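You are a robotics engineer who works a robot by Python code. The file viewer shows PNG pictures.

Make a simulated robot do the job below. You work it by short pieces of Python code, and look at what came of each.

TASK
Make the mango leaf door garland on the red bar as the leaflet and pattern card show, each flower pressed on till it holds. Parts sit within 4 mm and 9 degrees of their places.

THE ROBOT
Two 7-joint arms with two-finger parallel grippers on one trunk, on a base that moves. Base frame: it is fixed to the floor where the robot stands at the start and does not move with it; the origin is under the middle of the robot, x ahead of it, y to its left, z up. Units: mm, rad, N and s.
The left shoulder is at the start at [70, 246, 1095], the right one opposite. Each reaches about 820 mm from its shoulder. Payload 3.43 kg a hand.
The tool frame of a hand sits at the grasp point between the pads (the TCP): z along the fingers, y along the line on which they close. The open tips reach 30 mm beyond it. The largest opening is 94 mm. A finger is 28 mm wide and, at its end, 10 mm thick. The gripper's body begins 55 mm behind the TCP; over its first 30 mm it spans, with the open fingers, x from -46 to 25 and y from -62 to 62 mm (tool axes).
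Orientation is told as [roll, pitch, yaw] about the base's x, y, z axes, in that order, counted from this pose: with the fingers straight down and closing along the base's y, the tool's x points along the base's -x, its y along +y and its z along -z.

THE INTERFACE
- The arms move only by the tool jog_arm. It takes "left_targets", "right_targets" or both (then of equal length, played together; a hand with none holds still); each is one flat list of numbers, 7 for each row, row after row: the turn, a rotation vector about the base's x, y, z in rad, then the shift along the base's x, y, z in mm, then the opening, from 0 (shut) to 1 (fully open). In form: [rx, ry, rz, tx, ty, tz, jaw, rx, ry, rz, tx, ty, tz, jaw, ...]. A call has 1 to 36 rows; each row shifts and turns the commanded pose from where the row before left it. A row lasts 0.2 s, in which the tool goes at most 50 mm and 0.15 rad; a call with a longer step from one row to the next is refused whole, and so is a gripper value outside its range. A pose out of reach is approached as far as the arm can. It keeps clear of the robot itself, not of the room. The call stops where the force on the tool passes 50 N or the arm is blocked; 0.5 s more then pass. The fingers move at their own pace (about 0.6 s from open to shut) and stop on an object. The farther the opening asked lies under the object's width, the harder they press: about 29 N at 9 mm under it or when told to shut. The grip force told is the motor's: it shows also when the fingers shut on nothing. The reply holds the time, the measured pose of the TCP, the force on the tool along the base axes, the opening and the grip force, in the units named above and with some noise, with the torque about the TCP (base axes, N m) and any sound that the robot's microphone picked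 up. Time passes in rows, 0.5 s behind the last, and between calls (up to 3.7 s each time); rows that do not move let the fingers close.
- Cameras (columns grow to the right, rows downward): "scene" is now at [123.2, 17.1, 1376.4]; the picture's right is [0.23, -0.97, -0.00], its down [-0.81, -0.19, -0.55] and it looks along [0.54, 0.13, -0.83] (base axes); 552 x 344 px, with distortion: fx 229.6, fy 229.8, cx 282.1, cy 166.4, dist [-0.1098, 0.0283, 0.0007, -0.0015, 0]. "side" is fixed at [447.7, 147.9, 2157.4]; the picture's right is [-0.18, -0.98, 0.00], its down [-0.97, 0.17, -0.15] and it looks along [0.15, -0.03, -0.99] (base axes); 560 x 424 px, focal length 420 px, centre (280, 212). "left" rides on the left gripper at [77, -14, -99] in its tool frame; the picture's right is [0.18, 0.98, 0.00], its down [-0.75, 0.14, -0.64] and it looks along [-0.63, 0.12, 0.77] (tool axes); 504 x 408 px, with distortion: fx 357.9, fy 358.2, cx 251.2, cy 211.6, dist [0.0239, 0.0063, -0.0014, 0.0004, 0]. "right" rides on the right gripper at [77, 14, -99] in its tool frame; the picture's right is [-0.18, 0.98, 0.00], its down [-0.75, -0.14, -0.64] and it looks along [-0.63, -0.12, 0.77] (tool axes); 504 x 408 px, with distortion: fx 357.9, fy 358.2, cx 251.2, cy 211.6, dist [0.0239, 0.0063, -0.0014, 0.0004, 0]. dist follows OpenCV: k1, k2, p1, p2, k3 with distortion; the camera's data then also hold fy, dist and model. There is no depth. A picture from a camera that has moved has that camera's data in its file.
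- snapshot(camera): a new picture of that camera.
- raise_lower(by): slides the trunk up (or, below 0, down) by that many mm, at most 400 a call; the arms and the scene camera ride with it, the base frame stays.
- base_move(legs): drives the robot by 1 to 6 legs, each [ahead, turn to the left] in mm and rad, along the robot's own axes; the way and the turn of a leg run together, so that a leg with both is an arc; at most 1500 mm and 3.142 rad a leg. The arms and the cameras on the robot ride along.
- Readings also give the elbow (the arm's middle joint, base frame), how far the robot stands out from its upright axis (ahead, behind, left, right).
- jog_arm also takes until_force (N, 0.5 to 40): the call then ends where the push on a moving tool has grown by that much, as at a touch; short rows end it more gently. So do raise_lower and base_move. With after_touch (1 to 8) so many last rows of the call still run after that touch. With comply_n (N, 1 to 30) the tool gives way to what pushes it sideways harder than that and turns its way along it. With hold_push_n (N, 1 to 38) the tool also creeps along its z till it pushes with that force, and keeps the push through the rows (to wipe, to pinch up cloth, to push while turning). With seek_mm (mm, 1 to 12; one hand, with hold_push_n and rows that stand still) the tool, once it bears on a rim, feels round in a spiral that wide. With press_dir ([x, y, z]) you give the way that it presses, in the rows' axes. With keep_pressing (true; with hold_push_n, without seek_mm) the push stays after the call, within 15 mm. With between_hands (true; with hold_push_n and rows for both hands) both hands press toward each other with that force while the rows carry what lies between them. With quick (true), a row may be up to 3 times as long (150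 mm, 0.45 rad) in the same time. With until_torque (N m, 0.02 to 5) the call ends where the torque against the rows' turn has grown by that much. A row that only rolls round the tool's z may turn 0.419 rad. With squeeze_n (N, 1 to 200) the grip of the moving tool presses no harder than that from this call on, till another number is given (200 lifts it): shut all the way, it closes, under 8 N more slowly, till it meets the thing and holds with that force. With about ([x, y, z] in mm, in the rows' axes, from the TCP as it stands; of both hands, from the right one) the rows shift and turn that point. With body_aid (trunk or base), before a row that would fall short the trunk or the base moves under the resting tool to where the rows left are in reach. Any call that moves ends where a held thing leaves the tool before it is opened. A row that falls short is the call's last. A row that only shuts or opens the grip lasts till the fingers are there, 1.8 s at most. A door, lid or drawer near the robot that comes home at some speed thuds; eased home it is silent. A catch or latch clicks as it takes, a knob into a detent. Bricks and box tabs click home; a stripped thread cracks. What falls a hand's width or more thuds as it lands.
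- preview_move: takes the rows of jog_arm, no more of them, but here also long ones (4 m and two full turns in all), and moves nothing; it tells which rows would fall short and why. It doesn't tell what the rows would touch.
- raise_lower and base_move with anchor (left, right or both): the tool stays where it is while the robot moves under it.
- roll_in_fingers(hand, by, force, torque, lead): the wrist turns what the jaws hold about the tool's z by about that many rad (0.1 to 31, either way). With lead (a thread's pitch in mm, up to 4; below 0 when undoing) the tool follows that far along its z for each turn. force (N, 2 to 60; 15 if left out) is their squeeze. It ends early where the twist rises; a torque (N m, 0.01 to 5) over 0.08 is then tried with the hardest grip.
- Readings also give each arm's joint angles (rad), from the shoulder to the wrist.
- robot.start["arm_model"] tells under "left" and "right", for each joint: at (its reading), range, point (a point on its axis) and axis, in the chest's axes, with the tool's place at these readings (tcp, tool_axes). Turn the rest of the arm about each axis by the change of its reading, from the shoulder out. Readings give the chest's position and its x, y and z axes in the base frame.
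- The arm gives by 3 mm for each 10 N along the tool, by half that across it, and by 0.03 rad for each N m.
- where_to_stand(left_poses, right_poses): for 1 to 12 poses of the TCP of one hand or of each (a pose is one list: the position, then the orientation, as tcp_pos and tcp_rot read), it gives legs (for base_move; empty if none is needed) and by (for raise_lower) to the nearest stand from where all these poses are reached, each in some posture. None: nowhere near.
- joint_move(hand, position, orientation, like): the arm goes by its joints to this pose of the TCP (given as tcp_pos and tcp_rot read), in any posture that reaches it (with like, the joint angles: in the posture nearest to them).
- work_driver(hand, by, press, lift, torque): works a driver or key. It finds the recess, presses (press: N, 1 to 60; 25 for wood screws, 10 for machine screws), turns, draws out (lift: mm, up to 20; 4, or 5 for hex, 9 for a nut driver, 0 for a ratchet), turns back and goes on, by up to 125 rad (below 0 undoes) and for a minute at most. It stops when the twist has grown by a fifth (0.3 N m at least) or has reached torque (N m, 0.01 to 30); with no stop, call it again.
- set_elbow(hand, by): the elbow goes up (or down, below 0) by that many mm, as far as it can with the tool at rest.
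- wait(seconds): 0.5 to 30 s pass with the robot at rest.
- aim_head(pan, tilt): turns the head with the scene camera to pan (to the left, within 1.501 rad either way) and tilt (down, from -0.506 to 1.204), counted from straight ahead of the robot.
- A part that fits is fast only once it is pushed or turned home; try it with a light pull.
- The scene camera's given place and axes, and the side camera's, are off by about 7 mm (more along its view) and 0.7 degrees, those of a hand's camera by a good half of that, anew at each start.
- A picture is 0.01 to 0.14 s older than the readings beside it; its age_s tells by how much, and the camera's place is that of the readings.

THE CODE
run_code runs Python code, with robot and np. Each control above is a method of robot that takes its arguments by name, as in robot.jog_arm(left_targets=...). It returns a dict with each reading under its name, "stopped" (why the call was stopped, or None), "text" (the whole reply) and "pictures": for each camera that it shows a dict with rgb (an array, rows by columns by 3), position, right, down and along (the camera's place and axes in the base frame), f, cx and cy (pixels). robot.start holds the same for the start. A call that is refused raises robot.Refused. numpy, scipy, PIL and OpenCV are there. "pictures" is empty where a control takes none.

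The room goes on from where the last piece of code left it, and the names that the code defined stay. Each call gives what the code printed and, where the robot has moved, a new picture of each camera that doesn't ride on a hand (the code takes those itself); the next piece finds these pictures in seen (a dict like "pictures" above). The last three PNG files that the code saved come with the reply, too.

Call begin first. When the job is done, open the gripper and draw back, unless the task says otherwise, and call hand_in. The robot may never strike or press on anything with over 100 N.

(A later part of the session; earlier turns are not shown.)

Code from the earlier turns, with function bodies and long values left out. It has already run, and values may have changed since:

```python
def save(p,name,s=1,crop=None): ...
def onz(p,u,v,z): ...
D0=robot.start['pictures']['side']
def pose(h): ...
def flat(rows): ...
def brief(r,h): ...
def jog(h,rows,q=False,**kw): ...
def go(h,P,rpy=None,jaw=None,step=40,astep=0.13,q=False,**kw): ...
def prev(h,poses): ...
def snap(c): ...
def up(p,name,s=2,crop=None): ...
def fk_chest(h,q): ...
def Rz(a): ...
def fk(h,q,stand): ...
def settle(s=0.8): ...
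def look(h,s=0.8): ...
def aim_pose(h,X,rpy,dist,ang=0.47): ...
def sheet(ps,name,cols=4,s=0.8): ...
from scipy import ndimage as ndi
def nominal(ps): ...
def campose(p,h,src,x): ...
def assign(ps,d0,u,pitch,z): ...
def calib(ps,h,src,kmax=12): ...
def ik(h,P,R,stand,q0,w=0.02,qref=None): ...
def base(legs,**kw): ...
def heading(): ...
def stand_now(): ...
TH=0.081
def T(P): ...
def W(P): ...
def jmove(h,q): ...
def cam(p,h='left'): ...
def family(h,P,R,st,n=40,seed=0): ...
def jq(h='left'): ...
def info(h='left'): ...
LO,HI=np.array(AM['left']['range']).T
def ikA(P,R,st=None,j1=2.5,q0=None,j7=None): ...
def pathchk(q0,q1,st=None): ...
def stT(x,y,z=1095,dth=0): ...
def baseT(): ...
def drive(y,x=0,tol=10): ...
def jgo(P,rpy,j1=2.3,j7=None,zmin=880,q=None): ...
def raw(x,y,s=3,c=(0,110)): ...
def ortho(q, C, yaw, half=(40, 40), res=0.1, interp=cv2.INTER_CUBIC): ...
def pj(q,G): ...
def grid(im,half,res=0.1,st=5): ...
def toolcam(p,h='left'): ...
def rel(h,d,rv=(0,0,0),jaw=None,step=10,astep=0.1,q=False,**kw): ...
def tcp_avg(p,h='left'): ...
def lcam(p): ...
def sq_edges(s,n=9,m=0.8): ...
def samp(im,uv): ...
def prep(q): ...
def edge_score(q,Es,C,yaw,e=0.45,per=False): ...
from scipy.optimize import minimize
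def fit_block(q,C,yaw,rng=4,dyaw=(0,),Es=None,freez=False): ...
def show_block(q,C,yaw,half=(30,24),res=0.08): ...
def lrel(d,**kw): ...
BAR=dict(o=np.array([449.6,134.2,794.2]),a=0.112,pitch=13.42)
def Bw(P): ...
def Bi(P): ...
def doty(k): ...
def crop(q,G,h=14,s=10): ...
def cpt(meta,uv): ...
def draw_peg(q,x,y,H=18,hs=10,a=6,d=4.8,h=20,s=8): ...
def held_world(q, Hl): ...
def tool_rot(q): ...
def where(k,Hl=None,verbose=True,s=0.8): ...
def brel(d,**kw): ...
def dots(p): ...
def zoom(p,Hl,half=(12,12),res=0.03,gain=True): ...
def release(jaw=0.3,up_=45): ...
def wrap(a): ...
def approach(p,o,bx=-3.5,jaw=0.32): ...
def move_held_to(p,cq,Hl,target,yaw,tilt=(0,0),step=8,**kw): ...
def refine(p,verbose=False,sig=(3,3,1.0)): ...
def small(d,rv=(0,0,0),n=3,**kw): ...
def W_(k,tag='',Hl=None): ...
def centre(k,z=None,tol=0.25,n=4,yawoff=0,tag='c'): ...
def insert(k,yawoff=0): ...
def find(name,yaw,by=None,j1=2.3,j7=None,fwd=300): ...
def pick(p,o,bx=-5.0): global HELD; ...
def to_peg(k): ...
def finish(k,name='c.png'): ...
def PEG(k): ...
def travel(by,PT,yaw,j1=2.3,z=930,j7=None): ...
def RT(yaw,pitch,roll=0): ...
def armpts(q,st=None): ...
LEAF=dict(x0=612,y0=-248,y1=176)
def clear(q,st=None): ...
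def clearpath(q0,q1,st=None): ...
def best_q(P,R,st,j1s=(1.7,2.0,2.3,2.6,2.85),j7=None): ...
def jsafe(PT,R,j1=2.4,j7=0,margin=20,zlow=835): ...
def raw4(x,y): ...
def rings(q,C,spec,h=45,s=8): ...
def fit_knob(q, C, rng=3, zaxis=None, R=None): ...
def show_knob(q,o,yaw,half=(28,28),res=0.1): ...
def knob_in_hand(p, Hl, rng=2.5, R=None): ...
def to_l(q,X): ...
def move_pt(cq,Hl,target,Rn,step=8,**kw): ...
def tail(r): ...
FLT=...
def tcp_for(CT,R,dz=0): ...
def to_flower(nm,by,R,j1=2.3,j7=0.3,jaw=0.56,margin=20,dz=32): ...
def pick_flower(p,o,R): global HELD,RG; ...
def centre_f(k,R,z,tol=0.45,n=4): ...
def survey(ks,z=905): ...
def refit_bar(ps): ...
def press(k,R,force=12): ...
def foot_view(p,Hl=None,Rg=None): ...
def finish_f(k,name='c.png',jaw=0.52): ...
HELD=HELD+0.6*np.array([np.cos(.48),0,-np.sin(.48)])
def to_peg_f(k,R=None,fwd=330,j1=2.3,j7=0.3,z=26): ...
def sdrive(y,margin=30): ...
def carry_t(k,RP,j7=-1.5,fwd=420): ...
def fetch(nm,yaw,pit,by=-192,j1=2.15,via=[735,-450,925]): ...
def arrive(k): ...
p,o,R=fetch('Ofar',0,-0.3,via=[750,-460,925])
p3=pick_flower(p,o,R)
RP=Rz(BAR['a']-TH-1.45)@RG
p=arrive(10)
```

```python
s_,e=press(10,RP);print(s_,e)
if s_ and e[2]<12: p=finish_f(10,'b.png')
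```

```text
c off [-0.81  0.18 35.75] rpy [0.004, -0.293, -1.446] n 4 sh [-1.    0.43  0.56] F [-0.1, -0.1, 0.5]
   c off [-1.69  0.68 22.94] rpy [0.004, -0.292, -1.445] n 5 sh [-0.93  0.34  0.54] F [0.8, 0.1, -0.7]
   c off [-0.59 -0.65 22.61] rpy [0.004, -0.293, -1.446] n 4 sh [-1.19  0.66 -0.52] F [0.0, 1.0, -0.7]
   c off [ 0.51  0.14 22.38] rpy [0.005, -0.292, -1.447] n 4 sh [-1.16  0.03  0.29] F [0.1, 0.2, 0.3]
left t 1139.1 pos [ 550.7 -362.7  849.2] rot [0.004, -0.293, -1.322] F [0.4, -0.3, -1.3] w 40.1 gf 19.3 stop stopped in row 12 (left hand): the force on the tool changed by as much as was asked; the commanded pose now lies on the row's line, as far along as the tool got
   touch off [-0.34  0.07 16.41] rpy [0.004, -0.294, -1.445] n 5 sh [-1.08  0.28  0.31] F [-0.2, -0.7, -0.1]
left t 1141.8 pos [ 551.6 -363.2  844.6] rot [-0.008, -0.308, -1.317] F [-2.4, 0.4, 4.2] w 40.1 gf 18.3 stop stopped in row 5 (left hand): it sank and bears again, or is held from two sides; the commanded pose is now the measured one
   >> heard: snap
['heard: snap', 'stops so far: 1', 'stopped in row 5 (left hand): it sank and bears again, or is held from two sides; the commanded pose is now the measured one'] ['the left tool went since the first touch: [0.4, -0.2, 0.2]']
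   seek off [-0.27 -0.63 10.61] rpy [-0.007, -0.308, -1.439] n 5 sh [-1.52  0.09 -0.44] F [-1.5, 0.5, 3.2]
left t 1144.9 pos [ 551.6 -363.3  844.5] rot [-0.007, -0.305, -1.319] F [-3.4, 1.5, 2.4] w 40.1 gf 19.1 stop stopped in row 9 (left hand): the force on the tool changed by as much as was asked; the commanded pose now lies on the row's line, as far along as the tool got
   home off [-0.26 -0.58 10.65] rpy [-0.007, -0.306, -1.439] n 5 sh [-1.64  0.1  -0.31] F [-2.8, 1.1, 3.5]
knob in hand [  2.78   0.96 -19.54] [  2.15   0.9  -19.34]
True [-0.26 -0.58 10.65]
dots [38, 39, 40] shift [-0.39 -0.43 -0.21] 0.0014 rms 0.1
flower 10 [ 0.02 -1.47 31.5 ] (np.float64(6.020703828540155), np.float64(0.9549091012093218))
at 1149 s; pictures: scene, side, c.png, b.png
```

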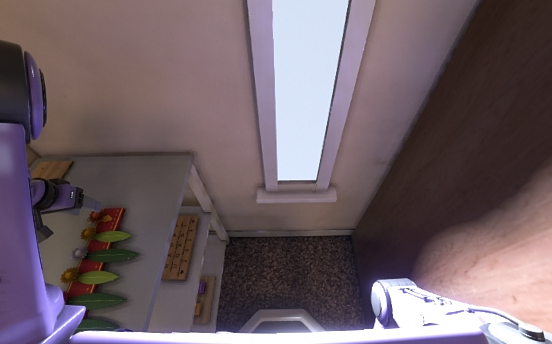

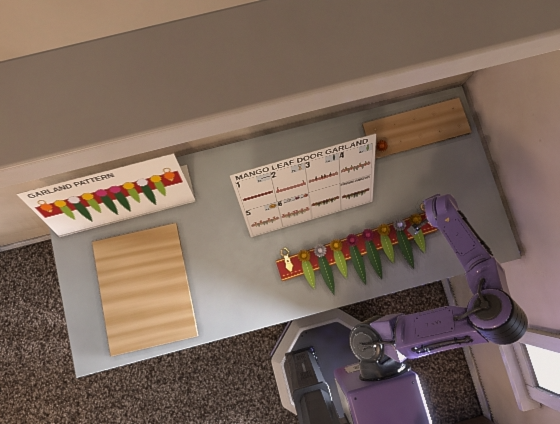

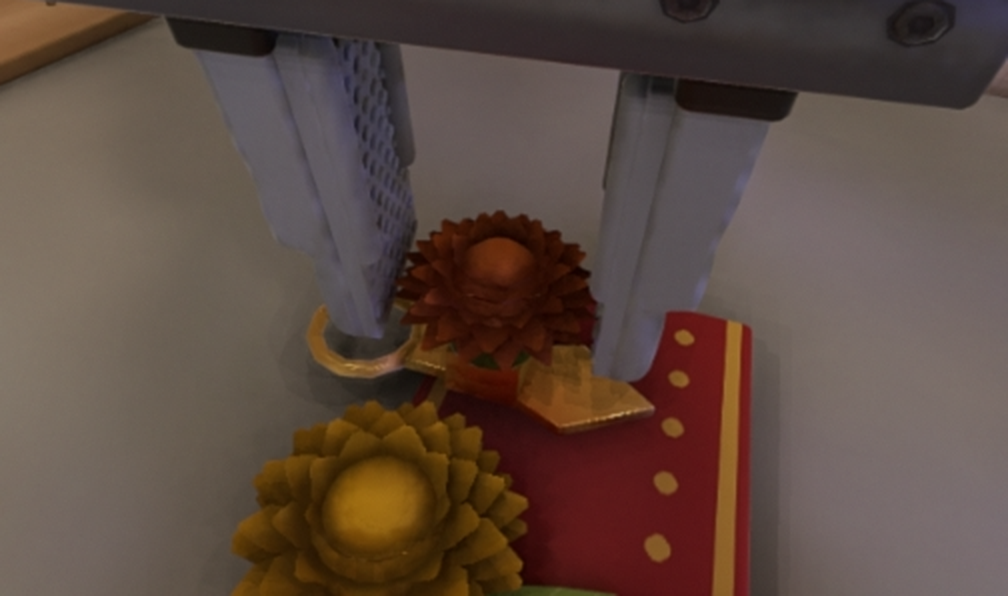

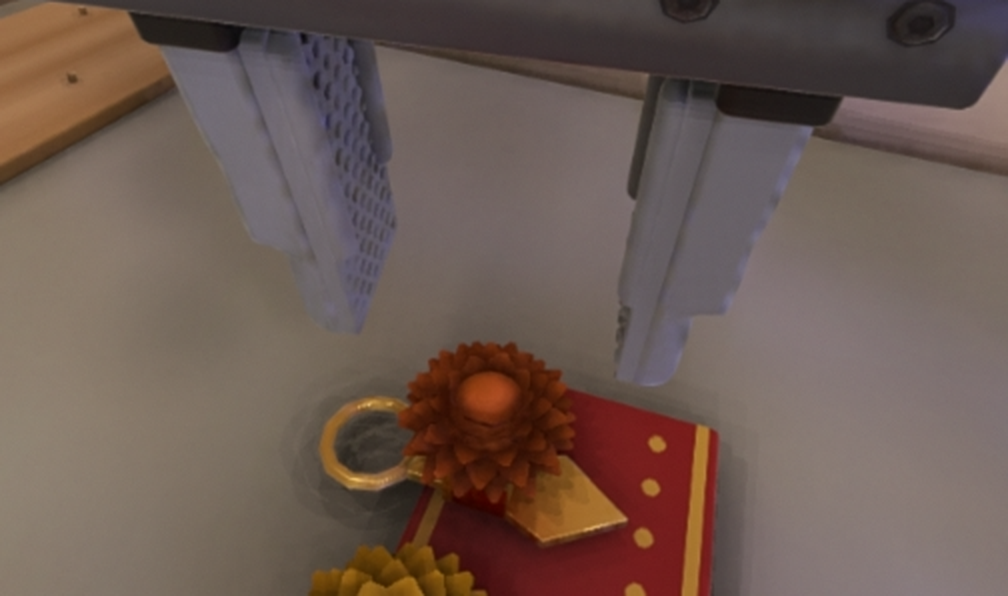

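```python
p,o,R=fetch('Onear',0.3,-0.3,via=[760,-400,925],j1=2.2)
```

```text
jm {'wall': 231, 'back': 344, 'leaf': 146, 'low': 883} stop None F [-0.4, -0.1, -0.5]
   q [ 2.45 -0.24 -1.02  2.22  1.32 -0.97 -0.58] elbow T [ 204.26 -269.61 1304.9 ] tcp T [ 499.21 -334.09  934.5 ]
drive clear {'wall': 87, 'back': 359, 'leaf': 143, 'low': 902}
drive -> [3.446, -189.901, -0.005] stop None
jm {'wall': 84, 'back': 127, 'leaf': 88, 'low': 892} stop None F [-0.3, 0.7, 0.4]
   q [ 2.18  0.45 -1.36  1.58  1.21 -0.98  0.32] elbow T [ 397.57 -470.01 1229.6 ] tcp T [ 759.84 -399.89  925.1 ]
jm {'wall': 135, 'back': 108, 'leaf': 47, 'low': 830} stop None F [-0.4, 0.2, 0.1]
   q [ 2.18  0.65 -1.31  1.55  1.24 -0.82  0.1 ] elbow T [ 446.53 -441.68 1209.8 ] tcp T [ 778.72 -337.81  864.  ]
Onear [ 785.2  -332.45  811.3 ] (np.float64(6.732786004816277), np.float64(0.9434985780544526))
at 1158 s; pictures: scene, side, a.png, b.png
```

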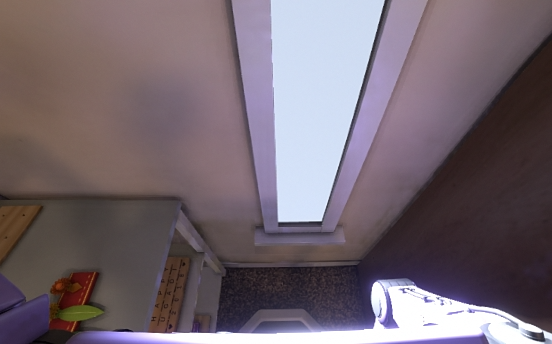

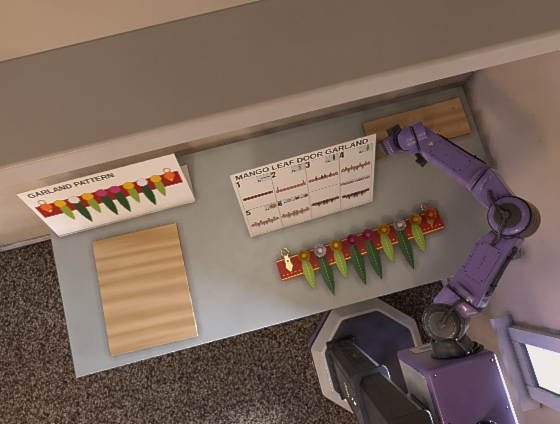

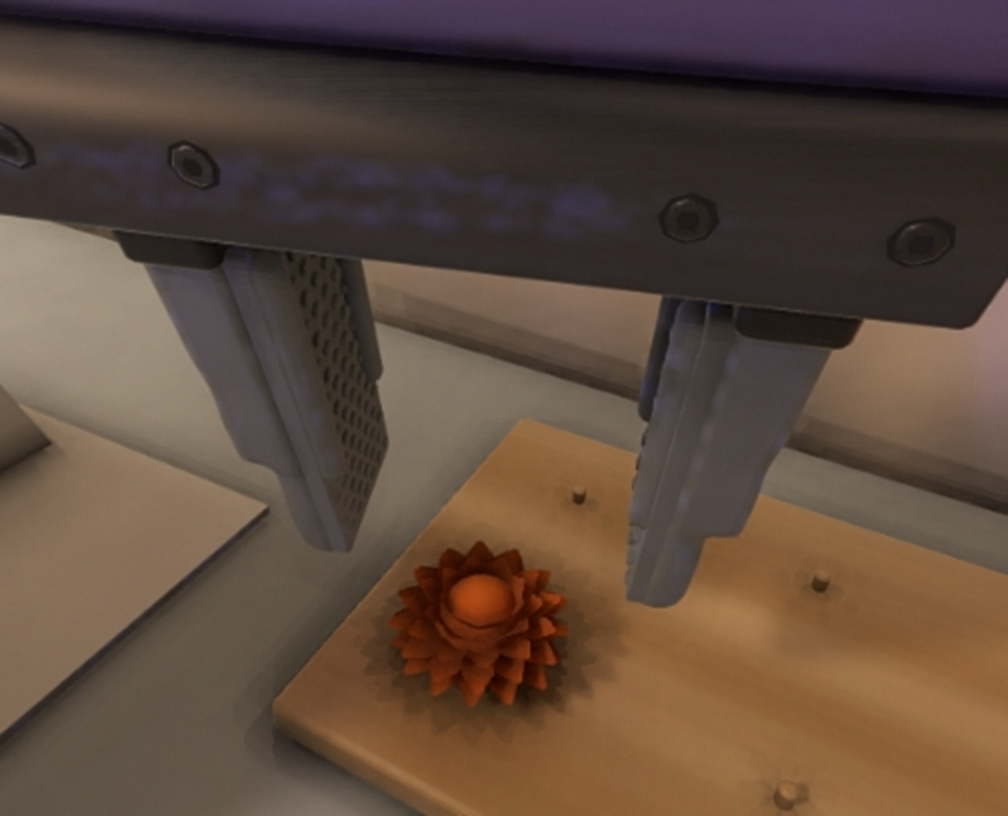

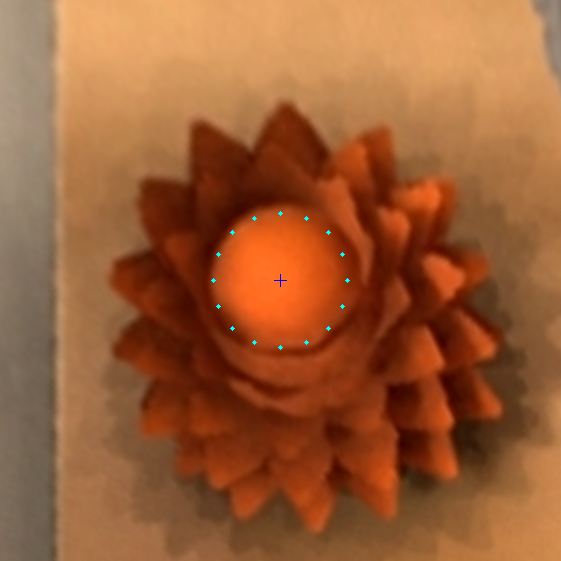

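```python
PLF=p
def px(p,u,v,s=2): return (503-(u/s-0.25),407-(v/s-0.25))
qq=cam(p)
print('foot corner',T(onz(qq,*px(p,268,507),785)),'foot edge',T(onz(qq,*px(p,2,735),785)),T(onz(qq,*px(p,20,402),785)),'strut',T(onz(qq,*px(p,50,443),785)))
p3=pick_flower(p,o,R)
save(foot_view(p3),'c.png');print(HELD)
```

```text
foot corner [ 805.29 -249.12  785.  ] foot edge [ 723.67 -250.58  785.  ] [ 804.3  -136.56  785.  ] strut [ 793.99 -166.64  785.  ]
near [ 784.26 -333.61  811.3 ] (np.float64(6.589436015217776), np.float64(0.9541889310702142))
down [ 784.81 -333.67  811.3 ] [ -0.85   0.82 -24.47] 828.9178516373897
grip w 39.8 F [0.1, -0.4, -0.1] foot [ -5.3    0.95 -39.  ] knob [  1.08   1.04 -18.47] (np.float64(6.641921892270606), np.float64(0.7518945224040349))
lifted knob [  1.77   1.24 -18.68] w 39.8
[ -5.3    1.05 -39.  ]
at 1168 s; pictures: scene, side, b.png, c.png
```

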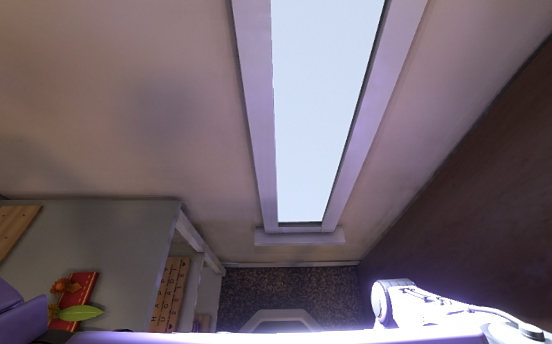

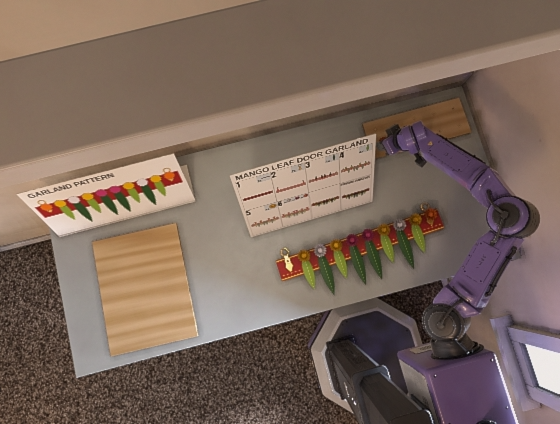

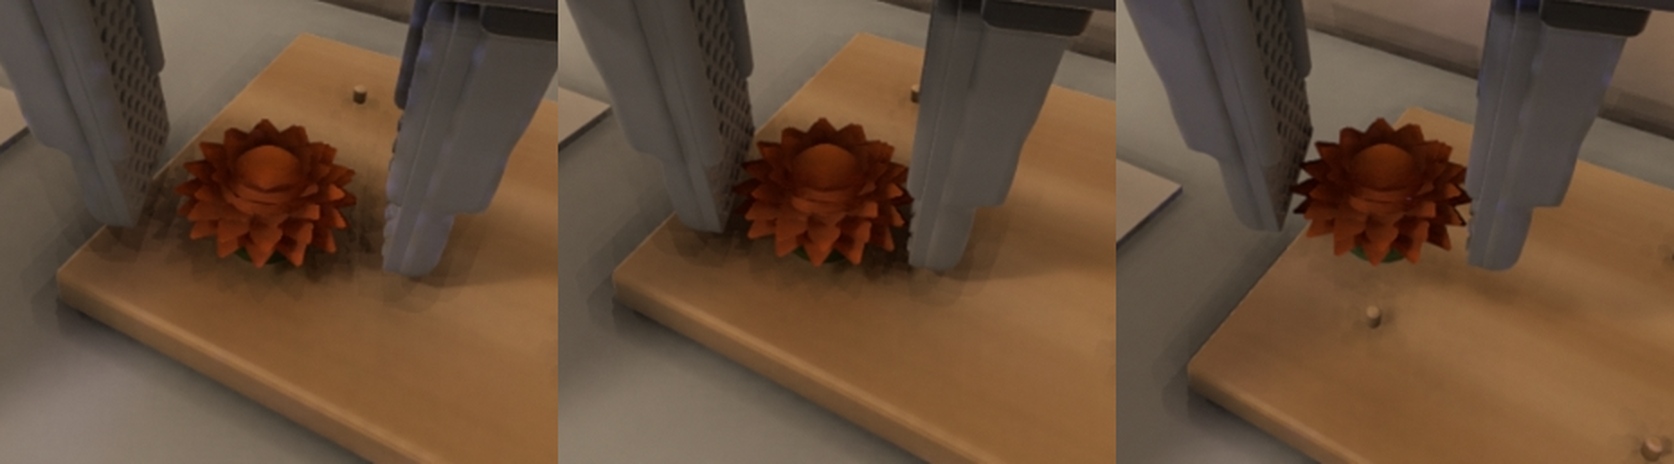

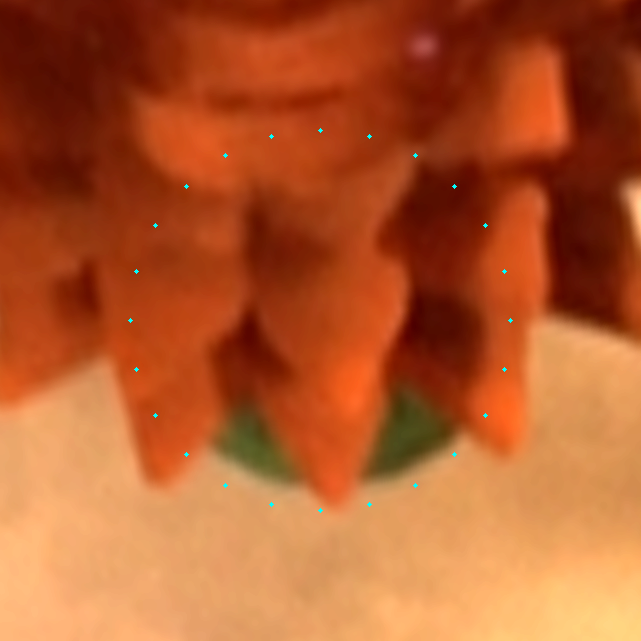

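```python
HELD[0]+=1.0
rel('left',W([-20,-50,0])+[0,0,45],step=10,q=True)
jsafe([735,-440,925],RG,j1=2.2,j7=0.3)
RP=Rz(BAR['a']-TH-1.75)@RG
carry_t(1,RP,j7=-1.45,fwd=410)
p=arrive(1)
```

```text
jm {'wall': 126, 'back': 128, 'leaf': 76, 'low': 875} stop None F [-0.4, 0.3, -0.8]
   q [ 2.2   0.35 -1.28  1.62  1.11 -0.93  0.44] elbow T [ 376.22 -474.8  1244.8 ] tcp T [ 734.34 -438.35  924.8 ]
jm {'wall': 127, 'back': 153, 'leaf': 124, 'low': 892} stop None F [0.5, 0.5, 0.1]
   q [ 2.66  0.28 -1.24  2.01  1.2  -0.92 -1.51] elbow T [ 351.94 -393.17 1330.  ] tcp T [ 619.61 -455.13  929.5 ]
drive clear {'wall': 185, 'back': 246, 'leaf': 85, 'low': 898}
drive -> [4.311, -108.806, -0.004] stop None
jm {'wall': 119, 'back': 245, 'leaf': 86, 'low': 882} stop None F [0.2, 0.4, -0.6]
   q [ 2.46 -0.1  -0.87  2.08  1.44 -0.86 -1.23] elbow T [ 241.37 -377.17 1310.4 ] tcp T [ 498.88 -517.36  916.2 ]
drive clear {'wall': 123, 'back': 364, 'leaf': 137, 'low': 883}
drive -> [1.255, 472.748, 0.006] stop None
jm {'wall': 706, 'back': 365, 'leaf': 118, 'low': 836} stop None F [-0.2, 0.5, -0.4]
   q [ 2.31 -0.11 -0.86  2.1   1.7  -0.88 -1.42] elbow T [ 241.98  177.8  1276.3 ] tcp T [496.34  79.2  868.8 ]
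   arr off [-0.58  0.12 35.91] rpy [0.005, -0.301, -1.45] n 4 sh [-0.2  -0.53 -0.3 ] F [0.8, -0.2, 0.3]
[  1.11   0.77 -18.47] [  1.08   1.04 -18.47]
at 1183 s; pictures: scene, side, a.png, b.png
```

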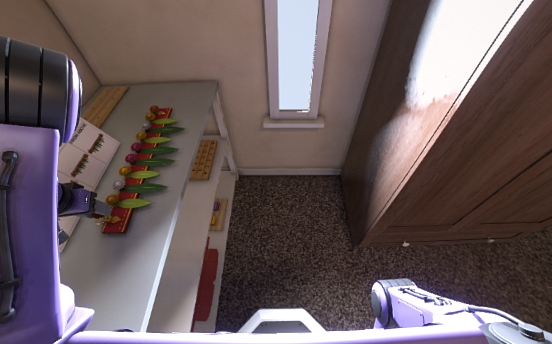

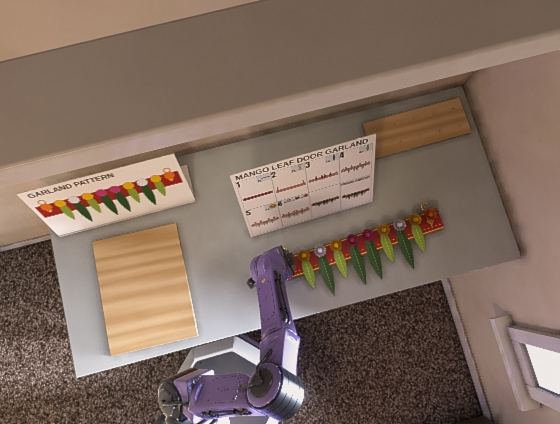

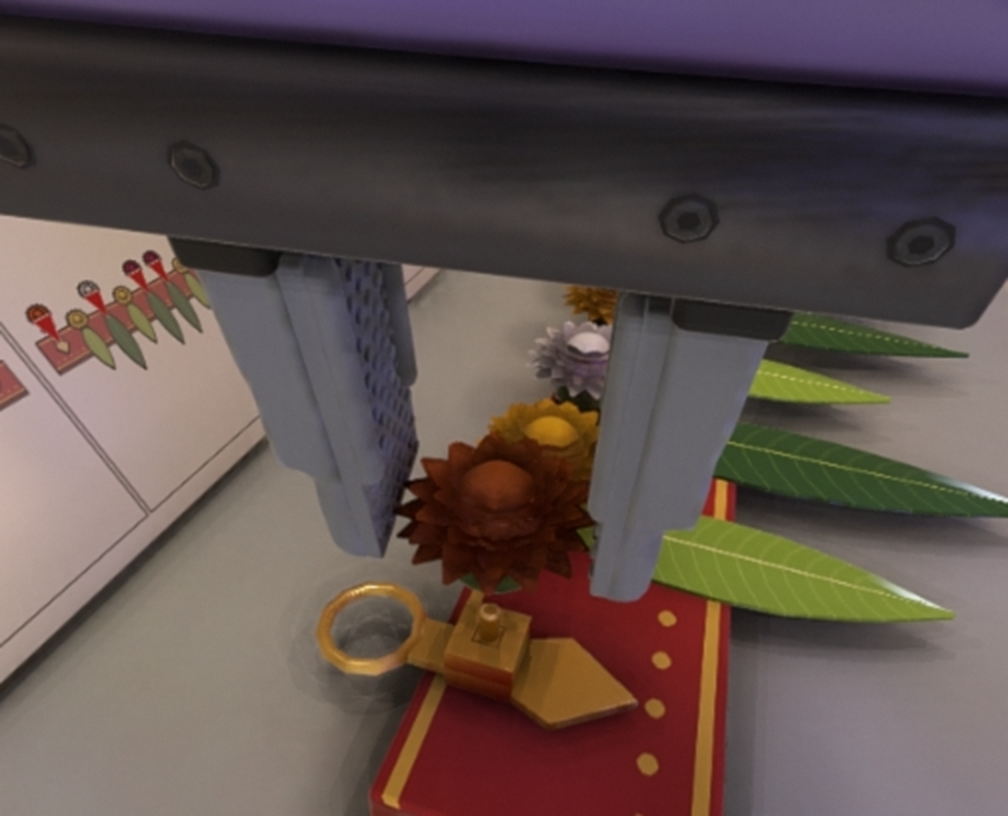

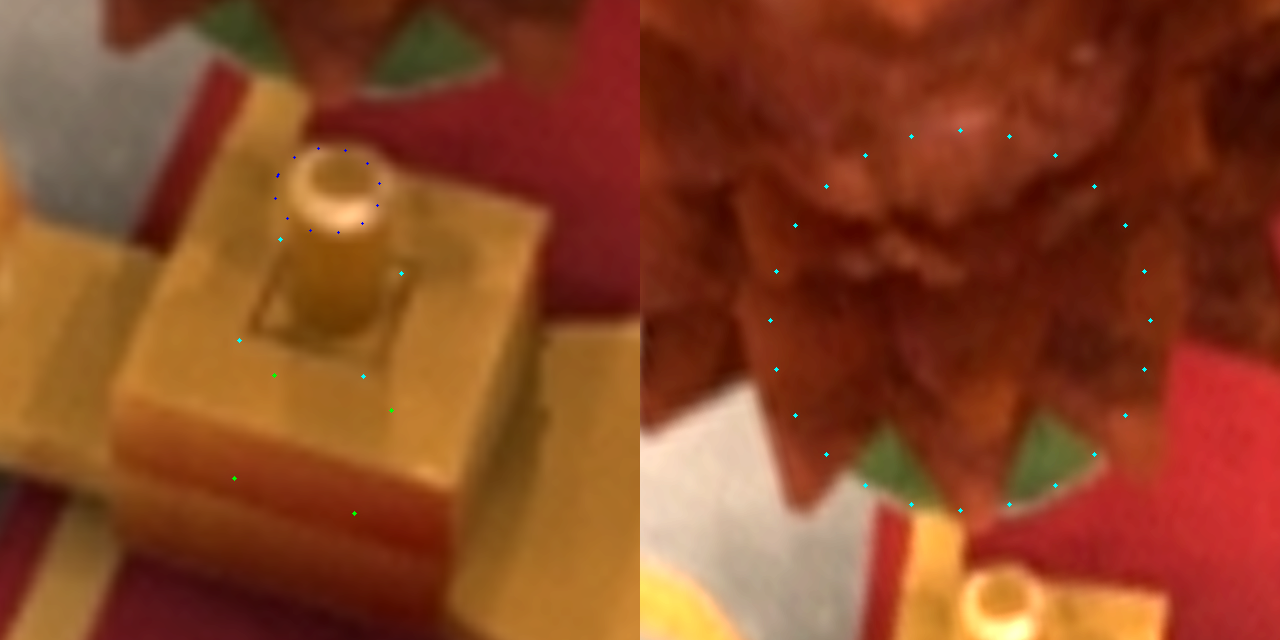

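```python
s_,e=press(1,RP);print(s_,e)
if s_ and e[2]<12: p=finish_f(1,'b.png')
```

```text
c off [-0.52  0.05 35.88] rpy [0.005, -0.301, -1.449] n 4 sh [-0.24 -0.54 -0.34] F [-0.4, -0.1, 0.5]
   c off [-1.56  1.1  21.48] rpy [0.005, -0.3, -1.448] n 5 sh [-0.37 -0.54 -0.22] F [0.0, 0.0, -0.4]
   c off [ 0.47 -1.05 22.13] rpy [0.005, -0.3, -1.45] n 4 sh [-0.49  0.2   0.13] F [-0.1, -0.4, -0.2]
   c off [-0.64  0.08 22.05] rpy [0.005, -0.3, -1.448] n 5 sh [-0.33 -0.86 -0.34] F [0.2, 0.0, 0.1]
left t 1192.1 pos [488.2 117.  845. ] rot [0.011, -0.301, -1.327] F [-0.3, -3.0, 1.9] w 39.8 gf 17.6 stop stopped in row 17 (left hand): the force on the tool changed by as much as was asked; the commanded pose now lies on the row's line, as far along as the tool got
   >> heard: snap
   touch off [-0.13 -0.35 11.19] rpy [0.014, -0.302, -1.45] n 5 sh [ 0.21 -0.01 -0.88] F [2.0, -3.4, 1.7]
left t 1195.0 pos [488.1 117.1 844.9] rot [0.013, -0.308, -1.327] F [0.7, -1.0, 2.9] w 39.8 gf 18.1 stop stopped in row 9 (left hand): the force on the tool changed by as much as was asked; the commanded pose now lies on the row's line, as far along as the tool got
   home off [-0.12 -0.5  10.99] rpy [0.012, -0.307, -1.449] n 5 sh [-0.31  0.47 -1.24] F [-0.1, -0.6, 3.0]
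knob in hand [  2.71   1.08 -18.98] [  1.08   1.04 -18.47]
True [-0.12 -0.5  10.99]
dots [1, 2, 3, 4] shift [ 0.68 -0.68  0.55] 0.0029 rms 0.07
flower 1 [-0.3  -1.32 31.5 ] (np.float64(6.1018005783566815), np.float64(0.943898987780618))
at 1199 s; pictures: scene, side, c.png, b.png
```

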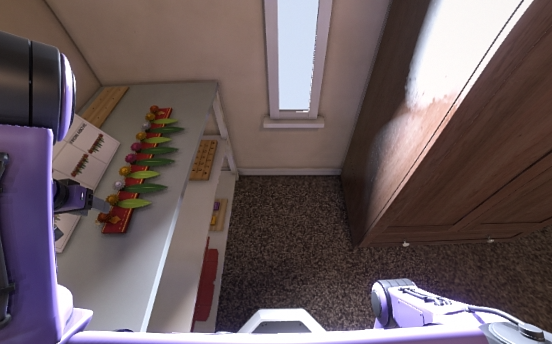

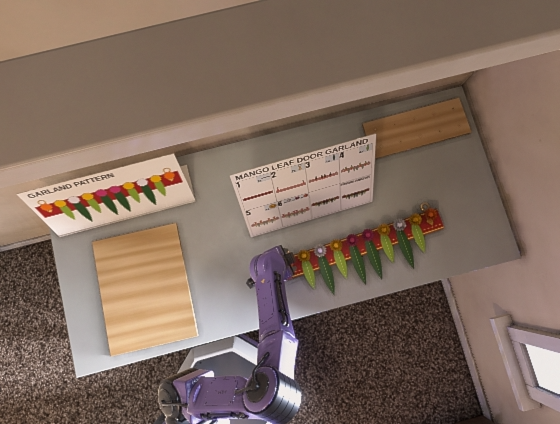

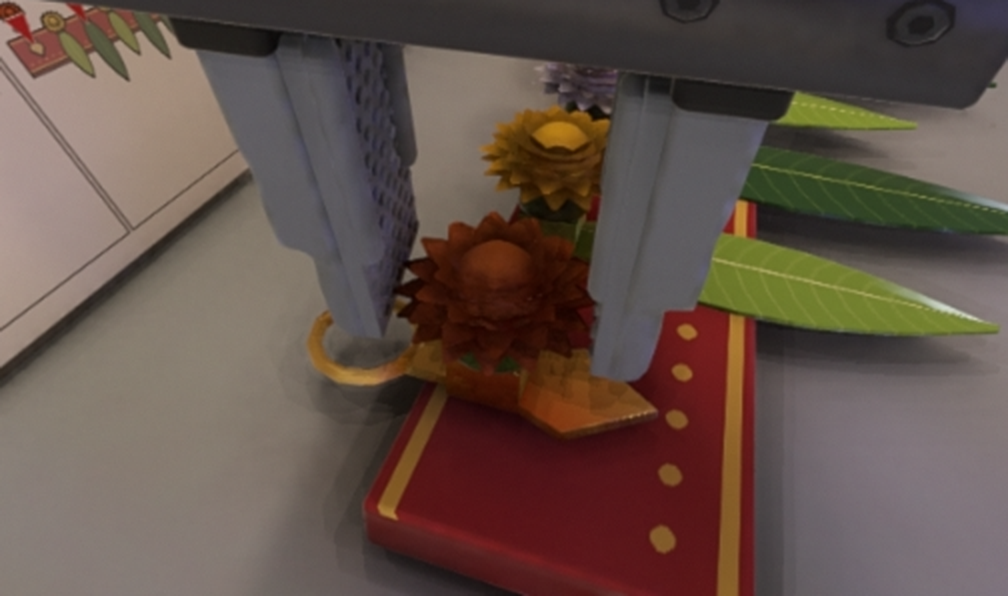

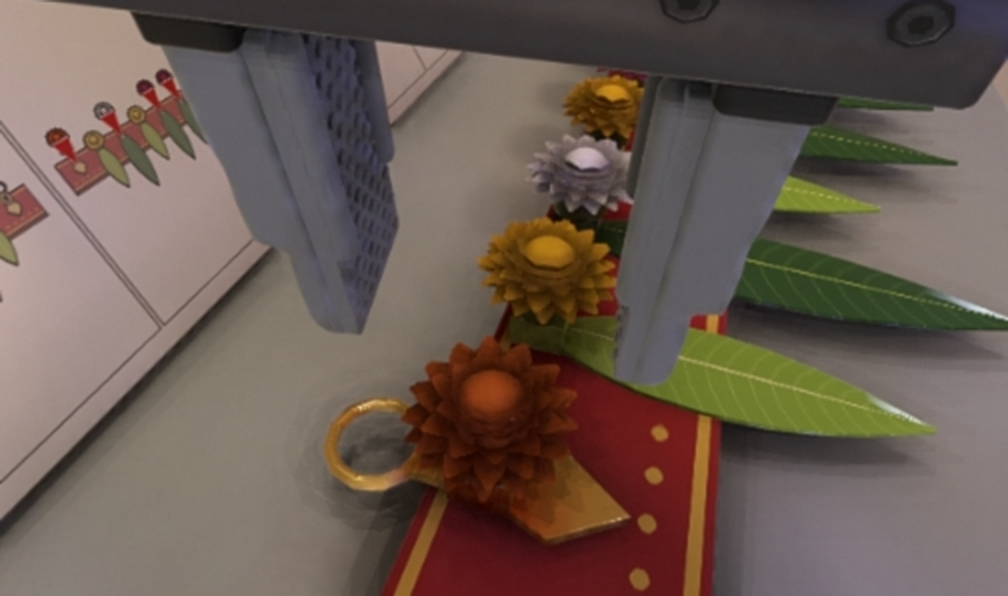

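```python
rel('left',[0,0,45],q=True)
d=robot.snapshot(camera='side')['pictures']['side']
print(type(D0), D0.keys() if isinstance(D0,dict) else D0.shape)
D0r=D0['rgb'] if isinstance(D0,dict) else D0
for nm,uv,z in[('card BL',(60,236),783),('card BR',(195,202),783),('card TL',(17,193),960),('card TR',(175,154),960),('board',(93,241),790),('board',(177,223),790),('board',(198,336),790),('LBL',(249,237),783),('LBR',(372,203),783),('LTL',(230,175),1044),('LTR',(376,135),1044)]:
    print(nm,T(onz(d,uv[0],uv[1],z)))
save(np.vstack([D0r[115:255,215:405],d['rgb'][115:255,215:405]]),'a.png',4.5)
```

```text
<class 'dict'> dict_keys(['position', 'right', 'down', 'along', 'f', 'cx', 'cy', 'age_s', 'rgb'])
card BL [773.03 775.74 783.  ]
card BR [770.57 321.31 783.  ]
card TL [888.3  788.93 960.  ]
card TR [885.74 318.99 960.  ]
board [727.8  671.13 790.  ]
board [715.74 393.16 790.  ]
board [348.14 407.55 790.  ]
LBL [611.48 176.05 783.  ]
LBR [ 617.16 -247.24  783.  ]
LTL [ 759.78  172.46 1044.  ]
LTR [ 767.13 -244.81 1044.  ]
at 1201 s; pictures: scene, side, a.png
```

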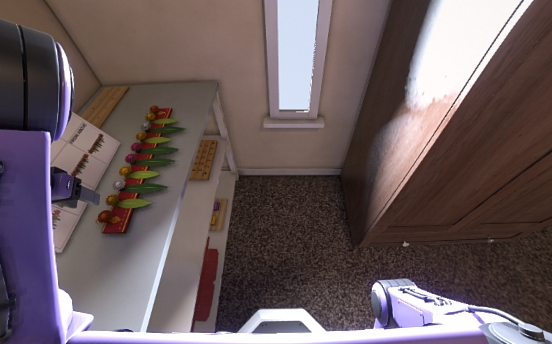

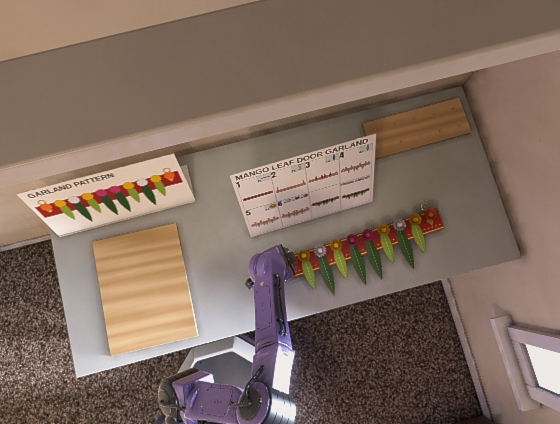

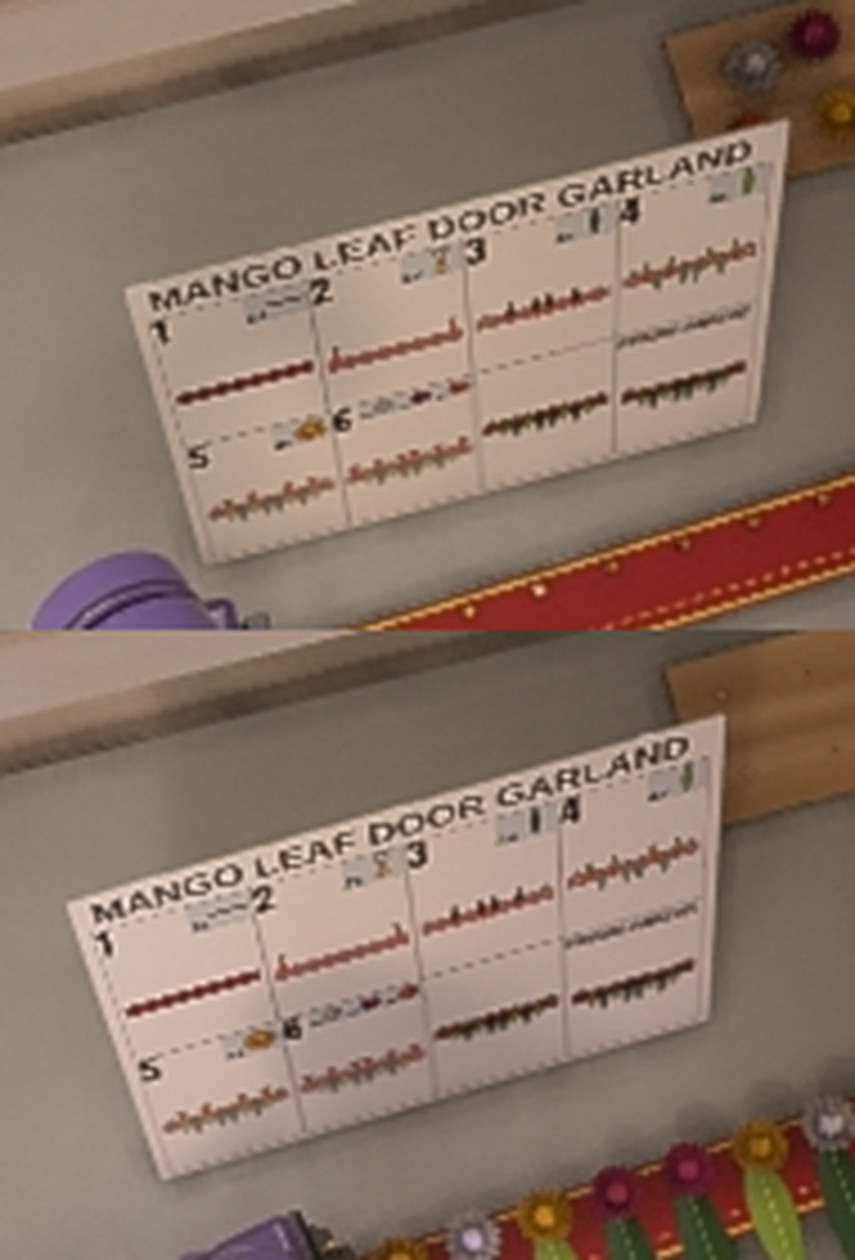

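```python
U_=np.array([0.5,0,0.866]);N_=np.array([-0.866,0,0.5])
def pjs(d,X):
    X=np.asarray(X,float)-np.array(d['position']);return np.stack([d['cx']+d['f']*(X@np.array(d['right']))/(X@np.array(d['along'])),d['cy']+d['f']*(X@np.array(d['down']))/(X@np.array(d['along']))],-1)
def Wm(X): return np.asarray(X,float)@Rz(TH).T
print(W([100,200,5]),Wm([100,200,5]))
ss,yy=np.meshgrid(np.arange(15,290,2.),np.arange(-268,132,2.));G0=np.array([585,0,783])+ss.reshape(-1,1)*U_+yy.reshape(-1,1)*np.array([0,1,0])
def gs(d,X,sg):
    g=ndi.gaussian_filter(d['rgb'].astype(float).sum(2),sg);g=g-ndi.gaussian_filter(g,6);uv=pjs(d,Wm(X));v=ndi.map_coordinates(g,[uv[:,1],uv[:,0]],order=1);return (v-v.mean())/v.std()
def leaf_shift(d,x0=(28,31,0),mask=None):
    c=np.array([680,-69,0]);x=np.array(x0,float);G=G0 if mask is None else G0[mask]
    for sg in(2,0.8):
        a=gs(D0,G,sg);s=minimize(lambda x:-np.mean(a*gs(d,(G-c)@Rz(x[2]/200).T+c+[x[0],x[1],0],sg)),x,method='Nelder-Mead',options=dict(initial_simplex=x+np.vstack([np.zeros(3),np.eye(3)*3]),xatol=.05,fatol=1e-4));x=s.x
    return np.round(x[:2],1),round(x[2]/200,4),round(-s.fun,3)
print(leaf_shift(d))
def Rleaf(a):
    z=np.cos(a)*np.array([0,-1,0])-np.sin(a)*U_;x=np.cos(a)*U_+np.sin(a)*np.array([0,-1,0]);y=np.cross(z,x);return Rz(TH)@np.stack([x,y,z],1)
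print(Rleaf(0.3).round(2))
for a in(0.2,0.4):
 for s in(120,160):
  PT=np.array([613,166,783])+s*U_
  for by in(560,640,720):
    for j1 in(2.0,2.5):
        st=stT(3,by);q,e=ikA(W(PT),Rleaf(a),st=st,j1=j1);X,r_=armpts(q,st);print(a,s,by,j1,np.round(q,2),round(e,1),'low',round((X[:,2]-r_).min()),'maxx',round((X[:,0]+r_).max()),'elb',X[7].round())
```

```text
[ 83.49 207.44   5.  ] [ 83.49 207.44   5.  ]
(array([25.6, 29.6]), np.float64(0.0298), np.float64(0.984))
[[ 0.5  -0.86 -0.07]
 [-0.26 -0.07 -0.96]
 [ 0.83  0.5  -0.26]]
0.2 120 560 2.0 [ 2.04  0.77 -0.92  1.51  2.81 -2.07  1.87] 0.0 low 826 maxx 763 elb [ 467.  310. 1166.]
0.2 120 560 2.5 [ 2.5   0.99 -0.93  1.51  2.22 -1.65  1.56] 0.0 low 826 maxx 763 elb [ 505.  393. 1195.]
0.2 120 640 2.0 [ 2.    0.73 -0.78  1.36  2.7  -1.8   1.8 ] 0.0 low 826 maxx 763 elb [ 458.  378. 1160.]
0.2 120 640 2.5 [ 2.5   1.1  -0.65  1.36  1.96 -1.29  1.48] 0.0 low 826 maxx 763 elb [ 515.  482. 1174.]
0.2 120 720 2.0 [ 2.    0.85 -0.46  1.11  2.33 -1.39  1.67] 0.0 low 826 maxx 763 elb [ 476.  475. 1146.]
0.2 120 720 2.5 [ 2.2   1.27 -0.    1.11  1.52 -0.94  1.51] 0.0 low 826 maxx 763 elb [ 526.  563. 1122.]
0.2 160 560 2.0 [ 2.09  0.75 -1.01  1.47  2.81 -2.08  1.97] 0.0 low 861 maxx 783 elb [ 465.  313. 1178.]
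0.2 160 560 2.5 [ 2.5   0.93 -1.    1.47  2.27 -1.71  1.69] 0.0 low 861 maxx 783 elb [ 496.  385. 1209.]
0.2 160 640 2.0 [ 2.    0.69 -0.89  1.32  2.78 -1.86  1.95] 0.0 low 861 maxx 783 elb [ 451.  372. 1165.]
0.2 160 640 2.5 [ 2.5   1.01 -0.73  1.32  2.02 -1.37  1.61] 0.0 low 861 maxx 783 elb [ 505.  471. 1191.]
0.2 160 720 2.0 [ 2.    0.78 -0.61  1.07  2.44 -1.47  1.83] 0.0 low 861 maxx 783 elb [ 466.  465. 1153.]
0.2 160 720 2.5 [ 2.34  1.32 -0.    1.07  1.27 -0.88  1.66] 0.0 low 861 maxx 783 elb [ 530.  579. 1123.]
0.4 120 560 2.0 [ 2.    0.7  -1.    1.46  2.69 -2.04  1.96] 0.0 low 838 maxx 770 elb [ 456.  297. 1166.]
0.4 120 560 2.5 [ 2.5   0.94 -0.96  1.46  2.01 -1.56  1.66] 0.0 low 838 maxx 770 elb [ 497.  385. 1207.]
0.4 120 640 2.0 [ 2.    0.7  -0.85  1.29  2.52 -1.75  1.91] 0.0 low 838 maxx 770 elb [ 452.  373. 1164.]
0.4 120 640 2.5 [ 2.5   1.04 -0.67  1.29  1.71 -1.23  1.67] 0.0 low 838 maxx 770 elb [ 509.  474. 1185.]
0.4 120 720 2.0 [ 2.    0.82 -0.53  1.03  2.11 -1.36  1.87] 0.0 low 838 maxx 770 elb [ 472.  470. 1149.]
0.4 120 720 2.5 [ 2.21  1.23 -0.    1.03  1.17 -0.93  1.83] 0.0 low 838 maxx 770 elb [ 523.  556. 1129.]
0.4 160 560 2.0 [ 2.    0.68 -1.1   1.41  2.77 -2.12  2.11] 0.0 low 872 maxx 790 elb [ 453.  295. 1169.]
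0.4 160 560 2.5 [ 2.5   0.89 -1.02  1.41  2.06 -1.64  1.79] 0.0 low 872 maxx 790 elb [ 490.  380. 1217.]
0.4 160 640 2.0 [ 2.    0.67 -0.95  1.24  2.58 -1.82  2.05] 0.0 low 872 maxx 790 elb [ 449.  371. 1167.]
0.4 160 640 2.5 [ 2.5   0.98 -0.74  1.24  1.76 -1.32  1.79] 0.0 low 872 maxx 790 elb [ 501.  466. 1197.]
0.4 160 720 2.0 [ 2.    0.79 -0.65  0.96  2.19 -1.45  2.01] 0.0 low 872 maxx 790 elb [ 467.  466. 1153.]
0.4 160 720 2.5 [ 2.29  1.25 -0.    0.96  1.03 -0.96  1.99] 0.0 low 872 maxx 790 elb [ 524.  561. 1133.]
at 1201 s; pictures: none, as the robot has not moved
```

```python
LEAF.update(x0=606,y0=-252,y1=172)
def clear(q,st=None):
    X,r=armpts(q,st);u=np.array([0.5,0,0.866])
    def pl(x0,y0,y1,L):
        o=np.array([x0,0,783]);s=np.clip((X-o)@u,0,L);C=o+s[:,None]*u;C[:,1]=np.clip(X[:,1],y0,y1);return float((np.linalg.norm(X-C,axis=1)-r).min())
    return dict(wall=round(float((X[:,1]-r+675).min())),back=round(min(float((932-X[:,0]-r).min()),pl(765,315,795,260))),leaf=round(pl(LEAF['x0'],LEAF['y0'],LEAF['y1'],305)),low=round(float((X[:,2]-r).min())))
sdrive(700)
RL=Rleaf(0.3)
q0=jq()
for PT,j1 in[([540,270,1020],2.3),(np.array([608,258,783])+140*U_,2.2)]:
    q,e=ikA(W(PT),RL,j1=j1,j7=1.8);print(np.round(q,2),e,clearpath(q0,q),clear(q));q0=q
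```

```text
drive clear {'wall': 713, 'back': 265, 'leaf': 126, 'low': 895}
drive -> [1.672, 696.649, 0.006] stop None
[ 2.33  0.12 -1.13  2.09  2.81 -2.07  2.  ] 3.1018978396550985e-05 {'wall': 893, 'back': 245, 'leaf': 156, 'low': 888} {'wall': 912, 'back': 251, 'leaf': 156, 'low': 965}
[ 2.2   0.78 -0.87  1.41  2.43 -1.74  1.79] 4.253771961400549e-13 {'wall': 890, 'back': 74, 'leaf': 46, 'low': 849} {'wall': 900, 'back': 74, 'leaf': 62, 'low': 849}
at 1203 s; pictures: scene, side
```

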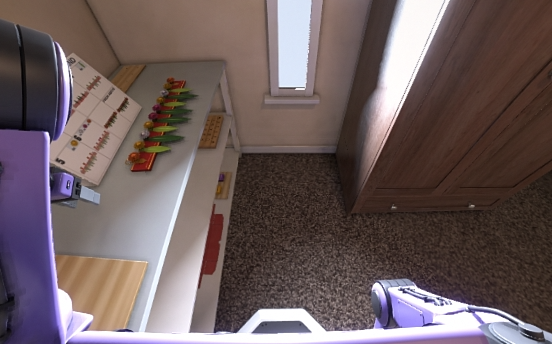

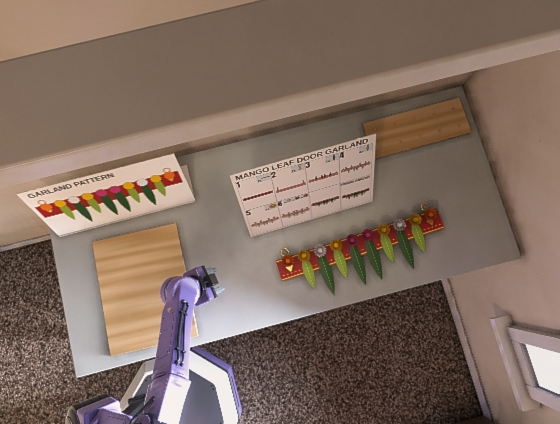

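```python
q,e=ikA(W([580,270,970]),RL,j1=2.5,j7=1.8);print(np.round(q,2),e,clearpath(jq(),q),LO,HI)
jsafe([580,270,970],RL,j1=2.5,j7=1.8,margin=40)
p=look('left');save(p,'a.png',2)
```

```text
[ 2.5   0.47 -1.01  1.92  2.43 -1.73  1.66] 3.4576501834057003e-13 {'wall': 892, 'back': 192, 'leaf': 104, 'low': 885} [-1.15 -0.4  -2.57  0.03 -2.86 -2.86 -3.  ] [2.97 2.57 2.57 2.51 2.86 2.86 3.  ]
jm {'wall': 892, 'back': 192, 'leaf': 104, 'low': 885} stop None F [-0.2, -0.7, 0.3]
   q [ 2.58  0.52 -1.    1.92  2.33 -1.64  1.59] elbow T [ 414.55  489.26 1290.8 ] tcp T [581.48 269.13 970.2 ]
at 1207 s; pictures: scene, side, a.png
```

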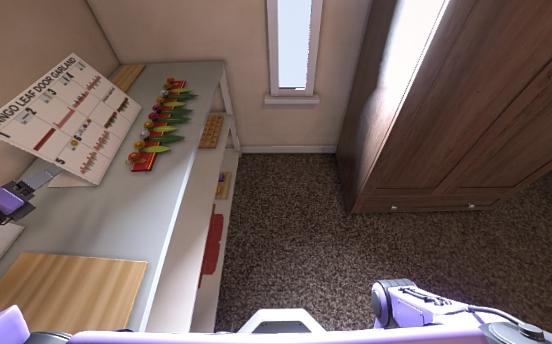

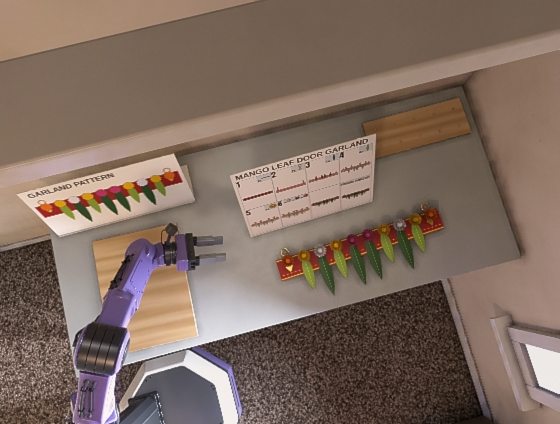

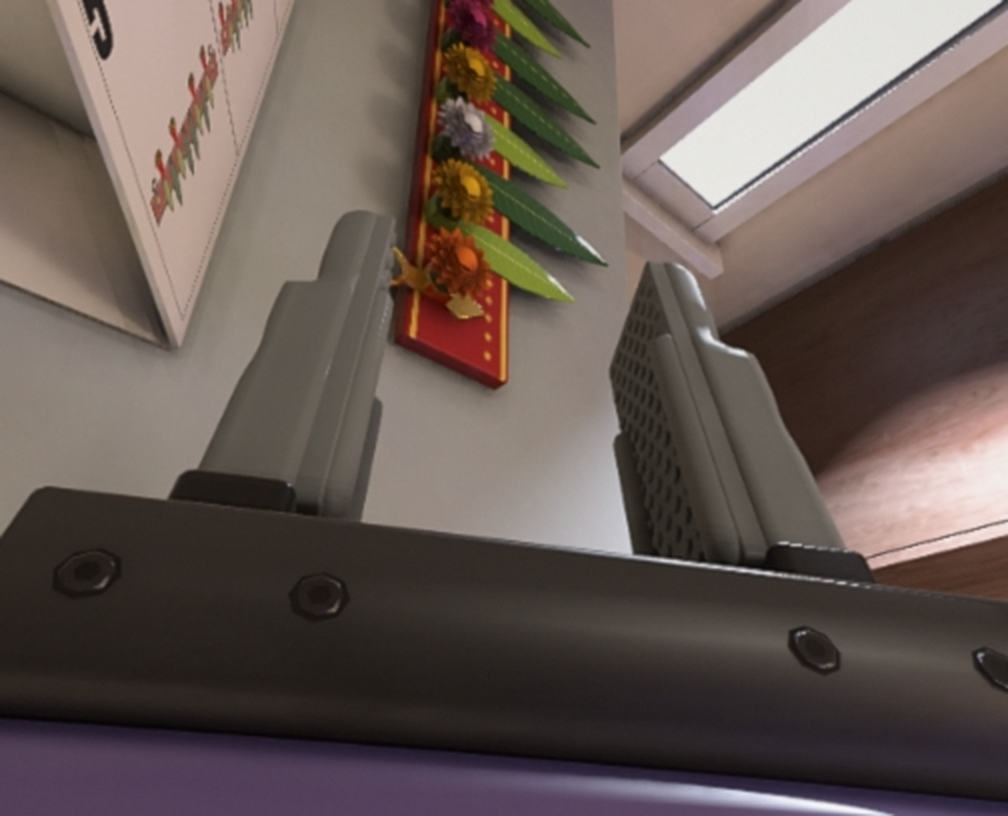

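```python
pL1=p
print('corner',T(onz(cam(p),176/2,347/2,782.5)))
PT=np.array([607,250,783])+135*U_
jsafe(PT,RL,j1=2.3,j7=1.7,margin=35)
p=look('left');pL2=p;save(p,'a.png',2)
```

```text
corner [607.59 164.76 782.5 ]
jm {'wall': 890, 'back': 75, 'leaf': 43, 'low': 845} stop None F [0.9, -0.7, 0.4]
   q [ 2.38  0.9  -0.81  1.4   2.15 -1.52  1.66] elbow T [ 486.06  502.62 1198.8 ] tcp T [673.87 249.19 900.  ]
at 1209 s; pictures: scene, side, a.png
```

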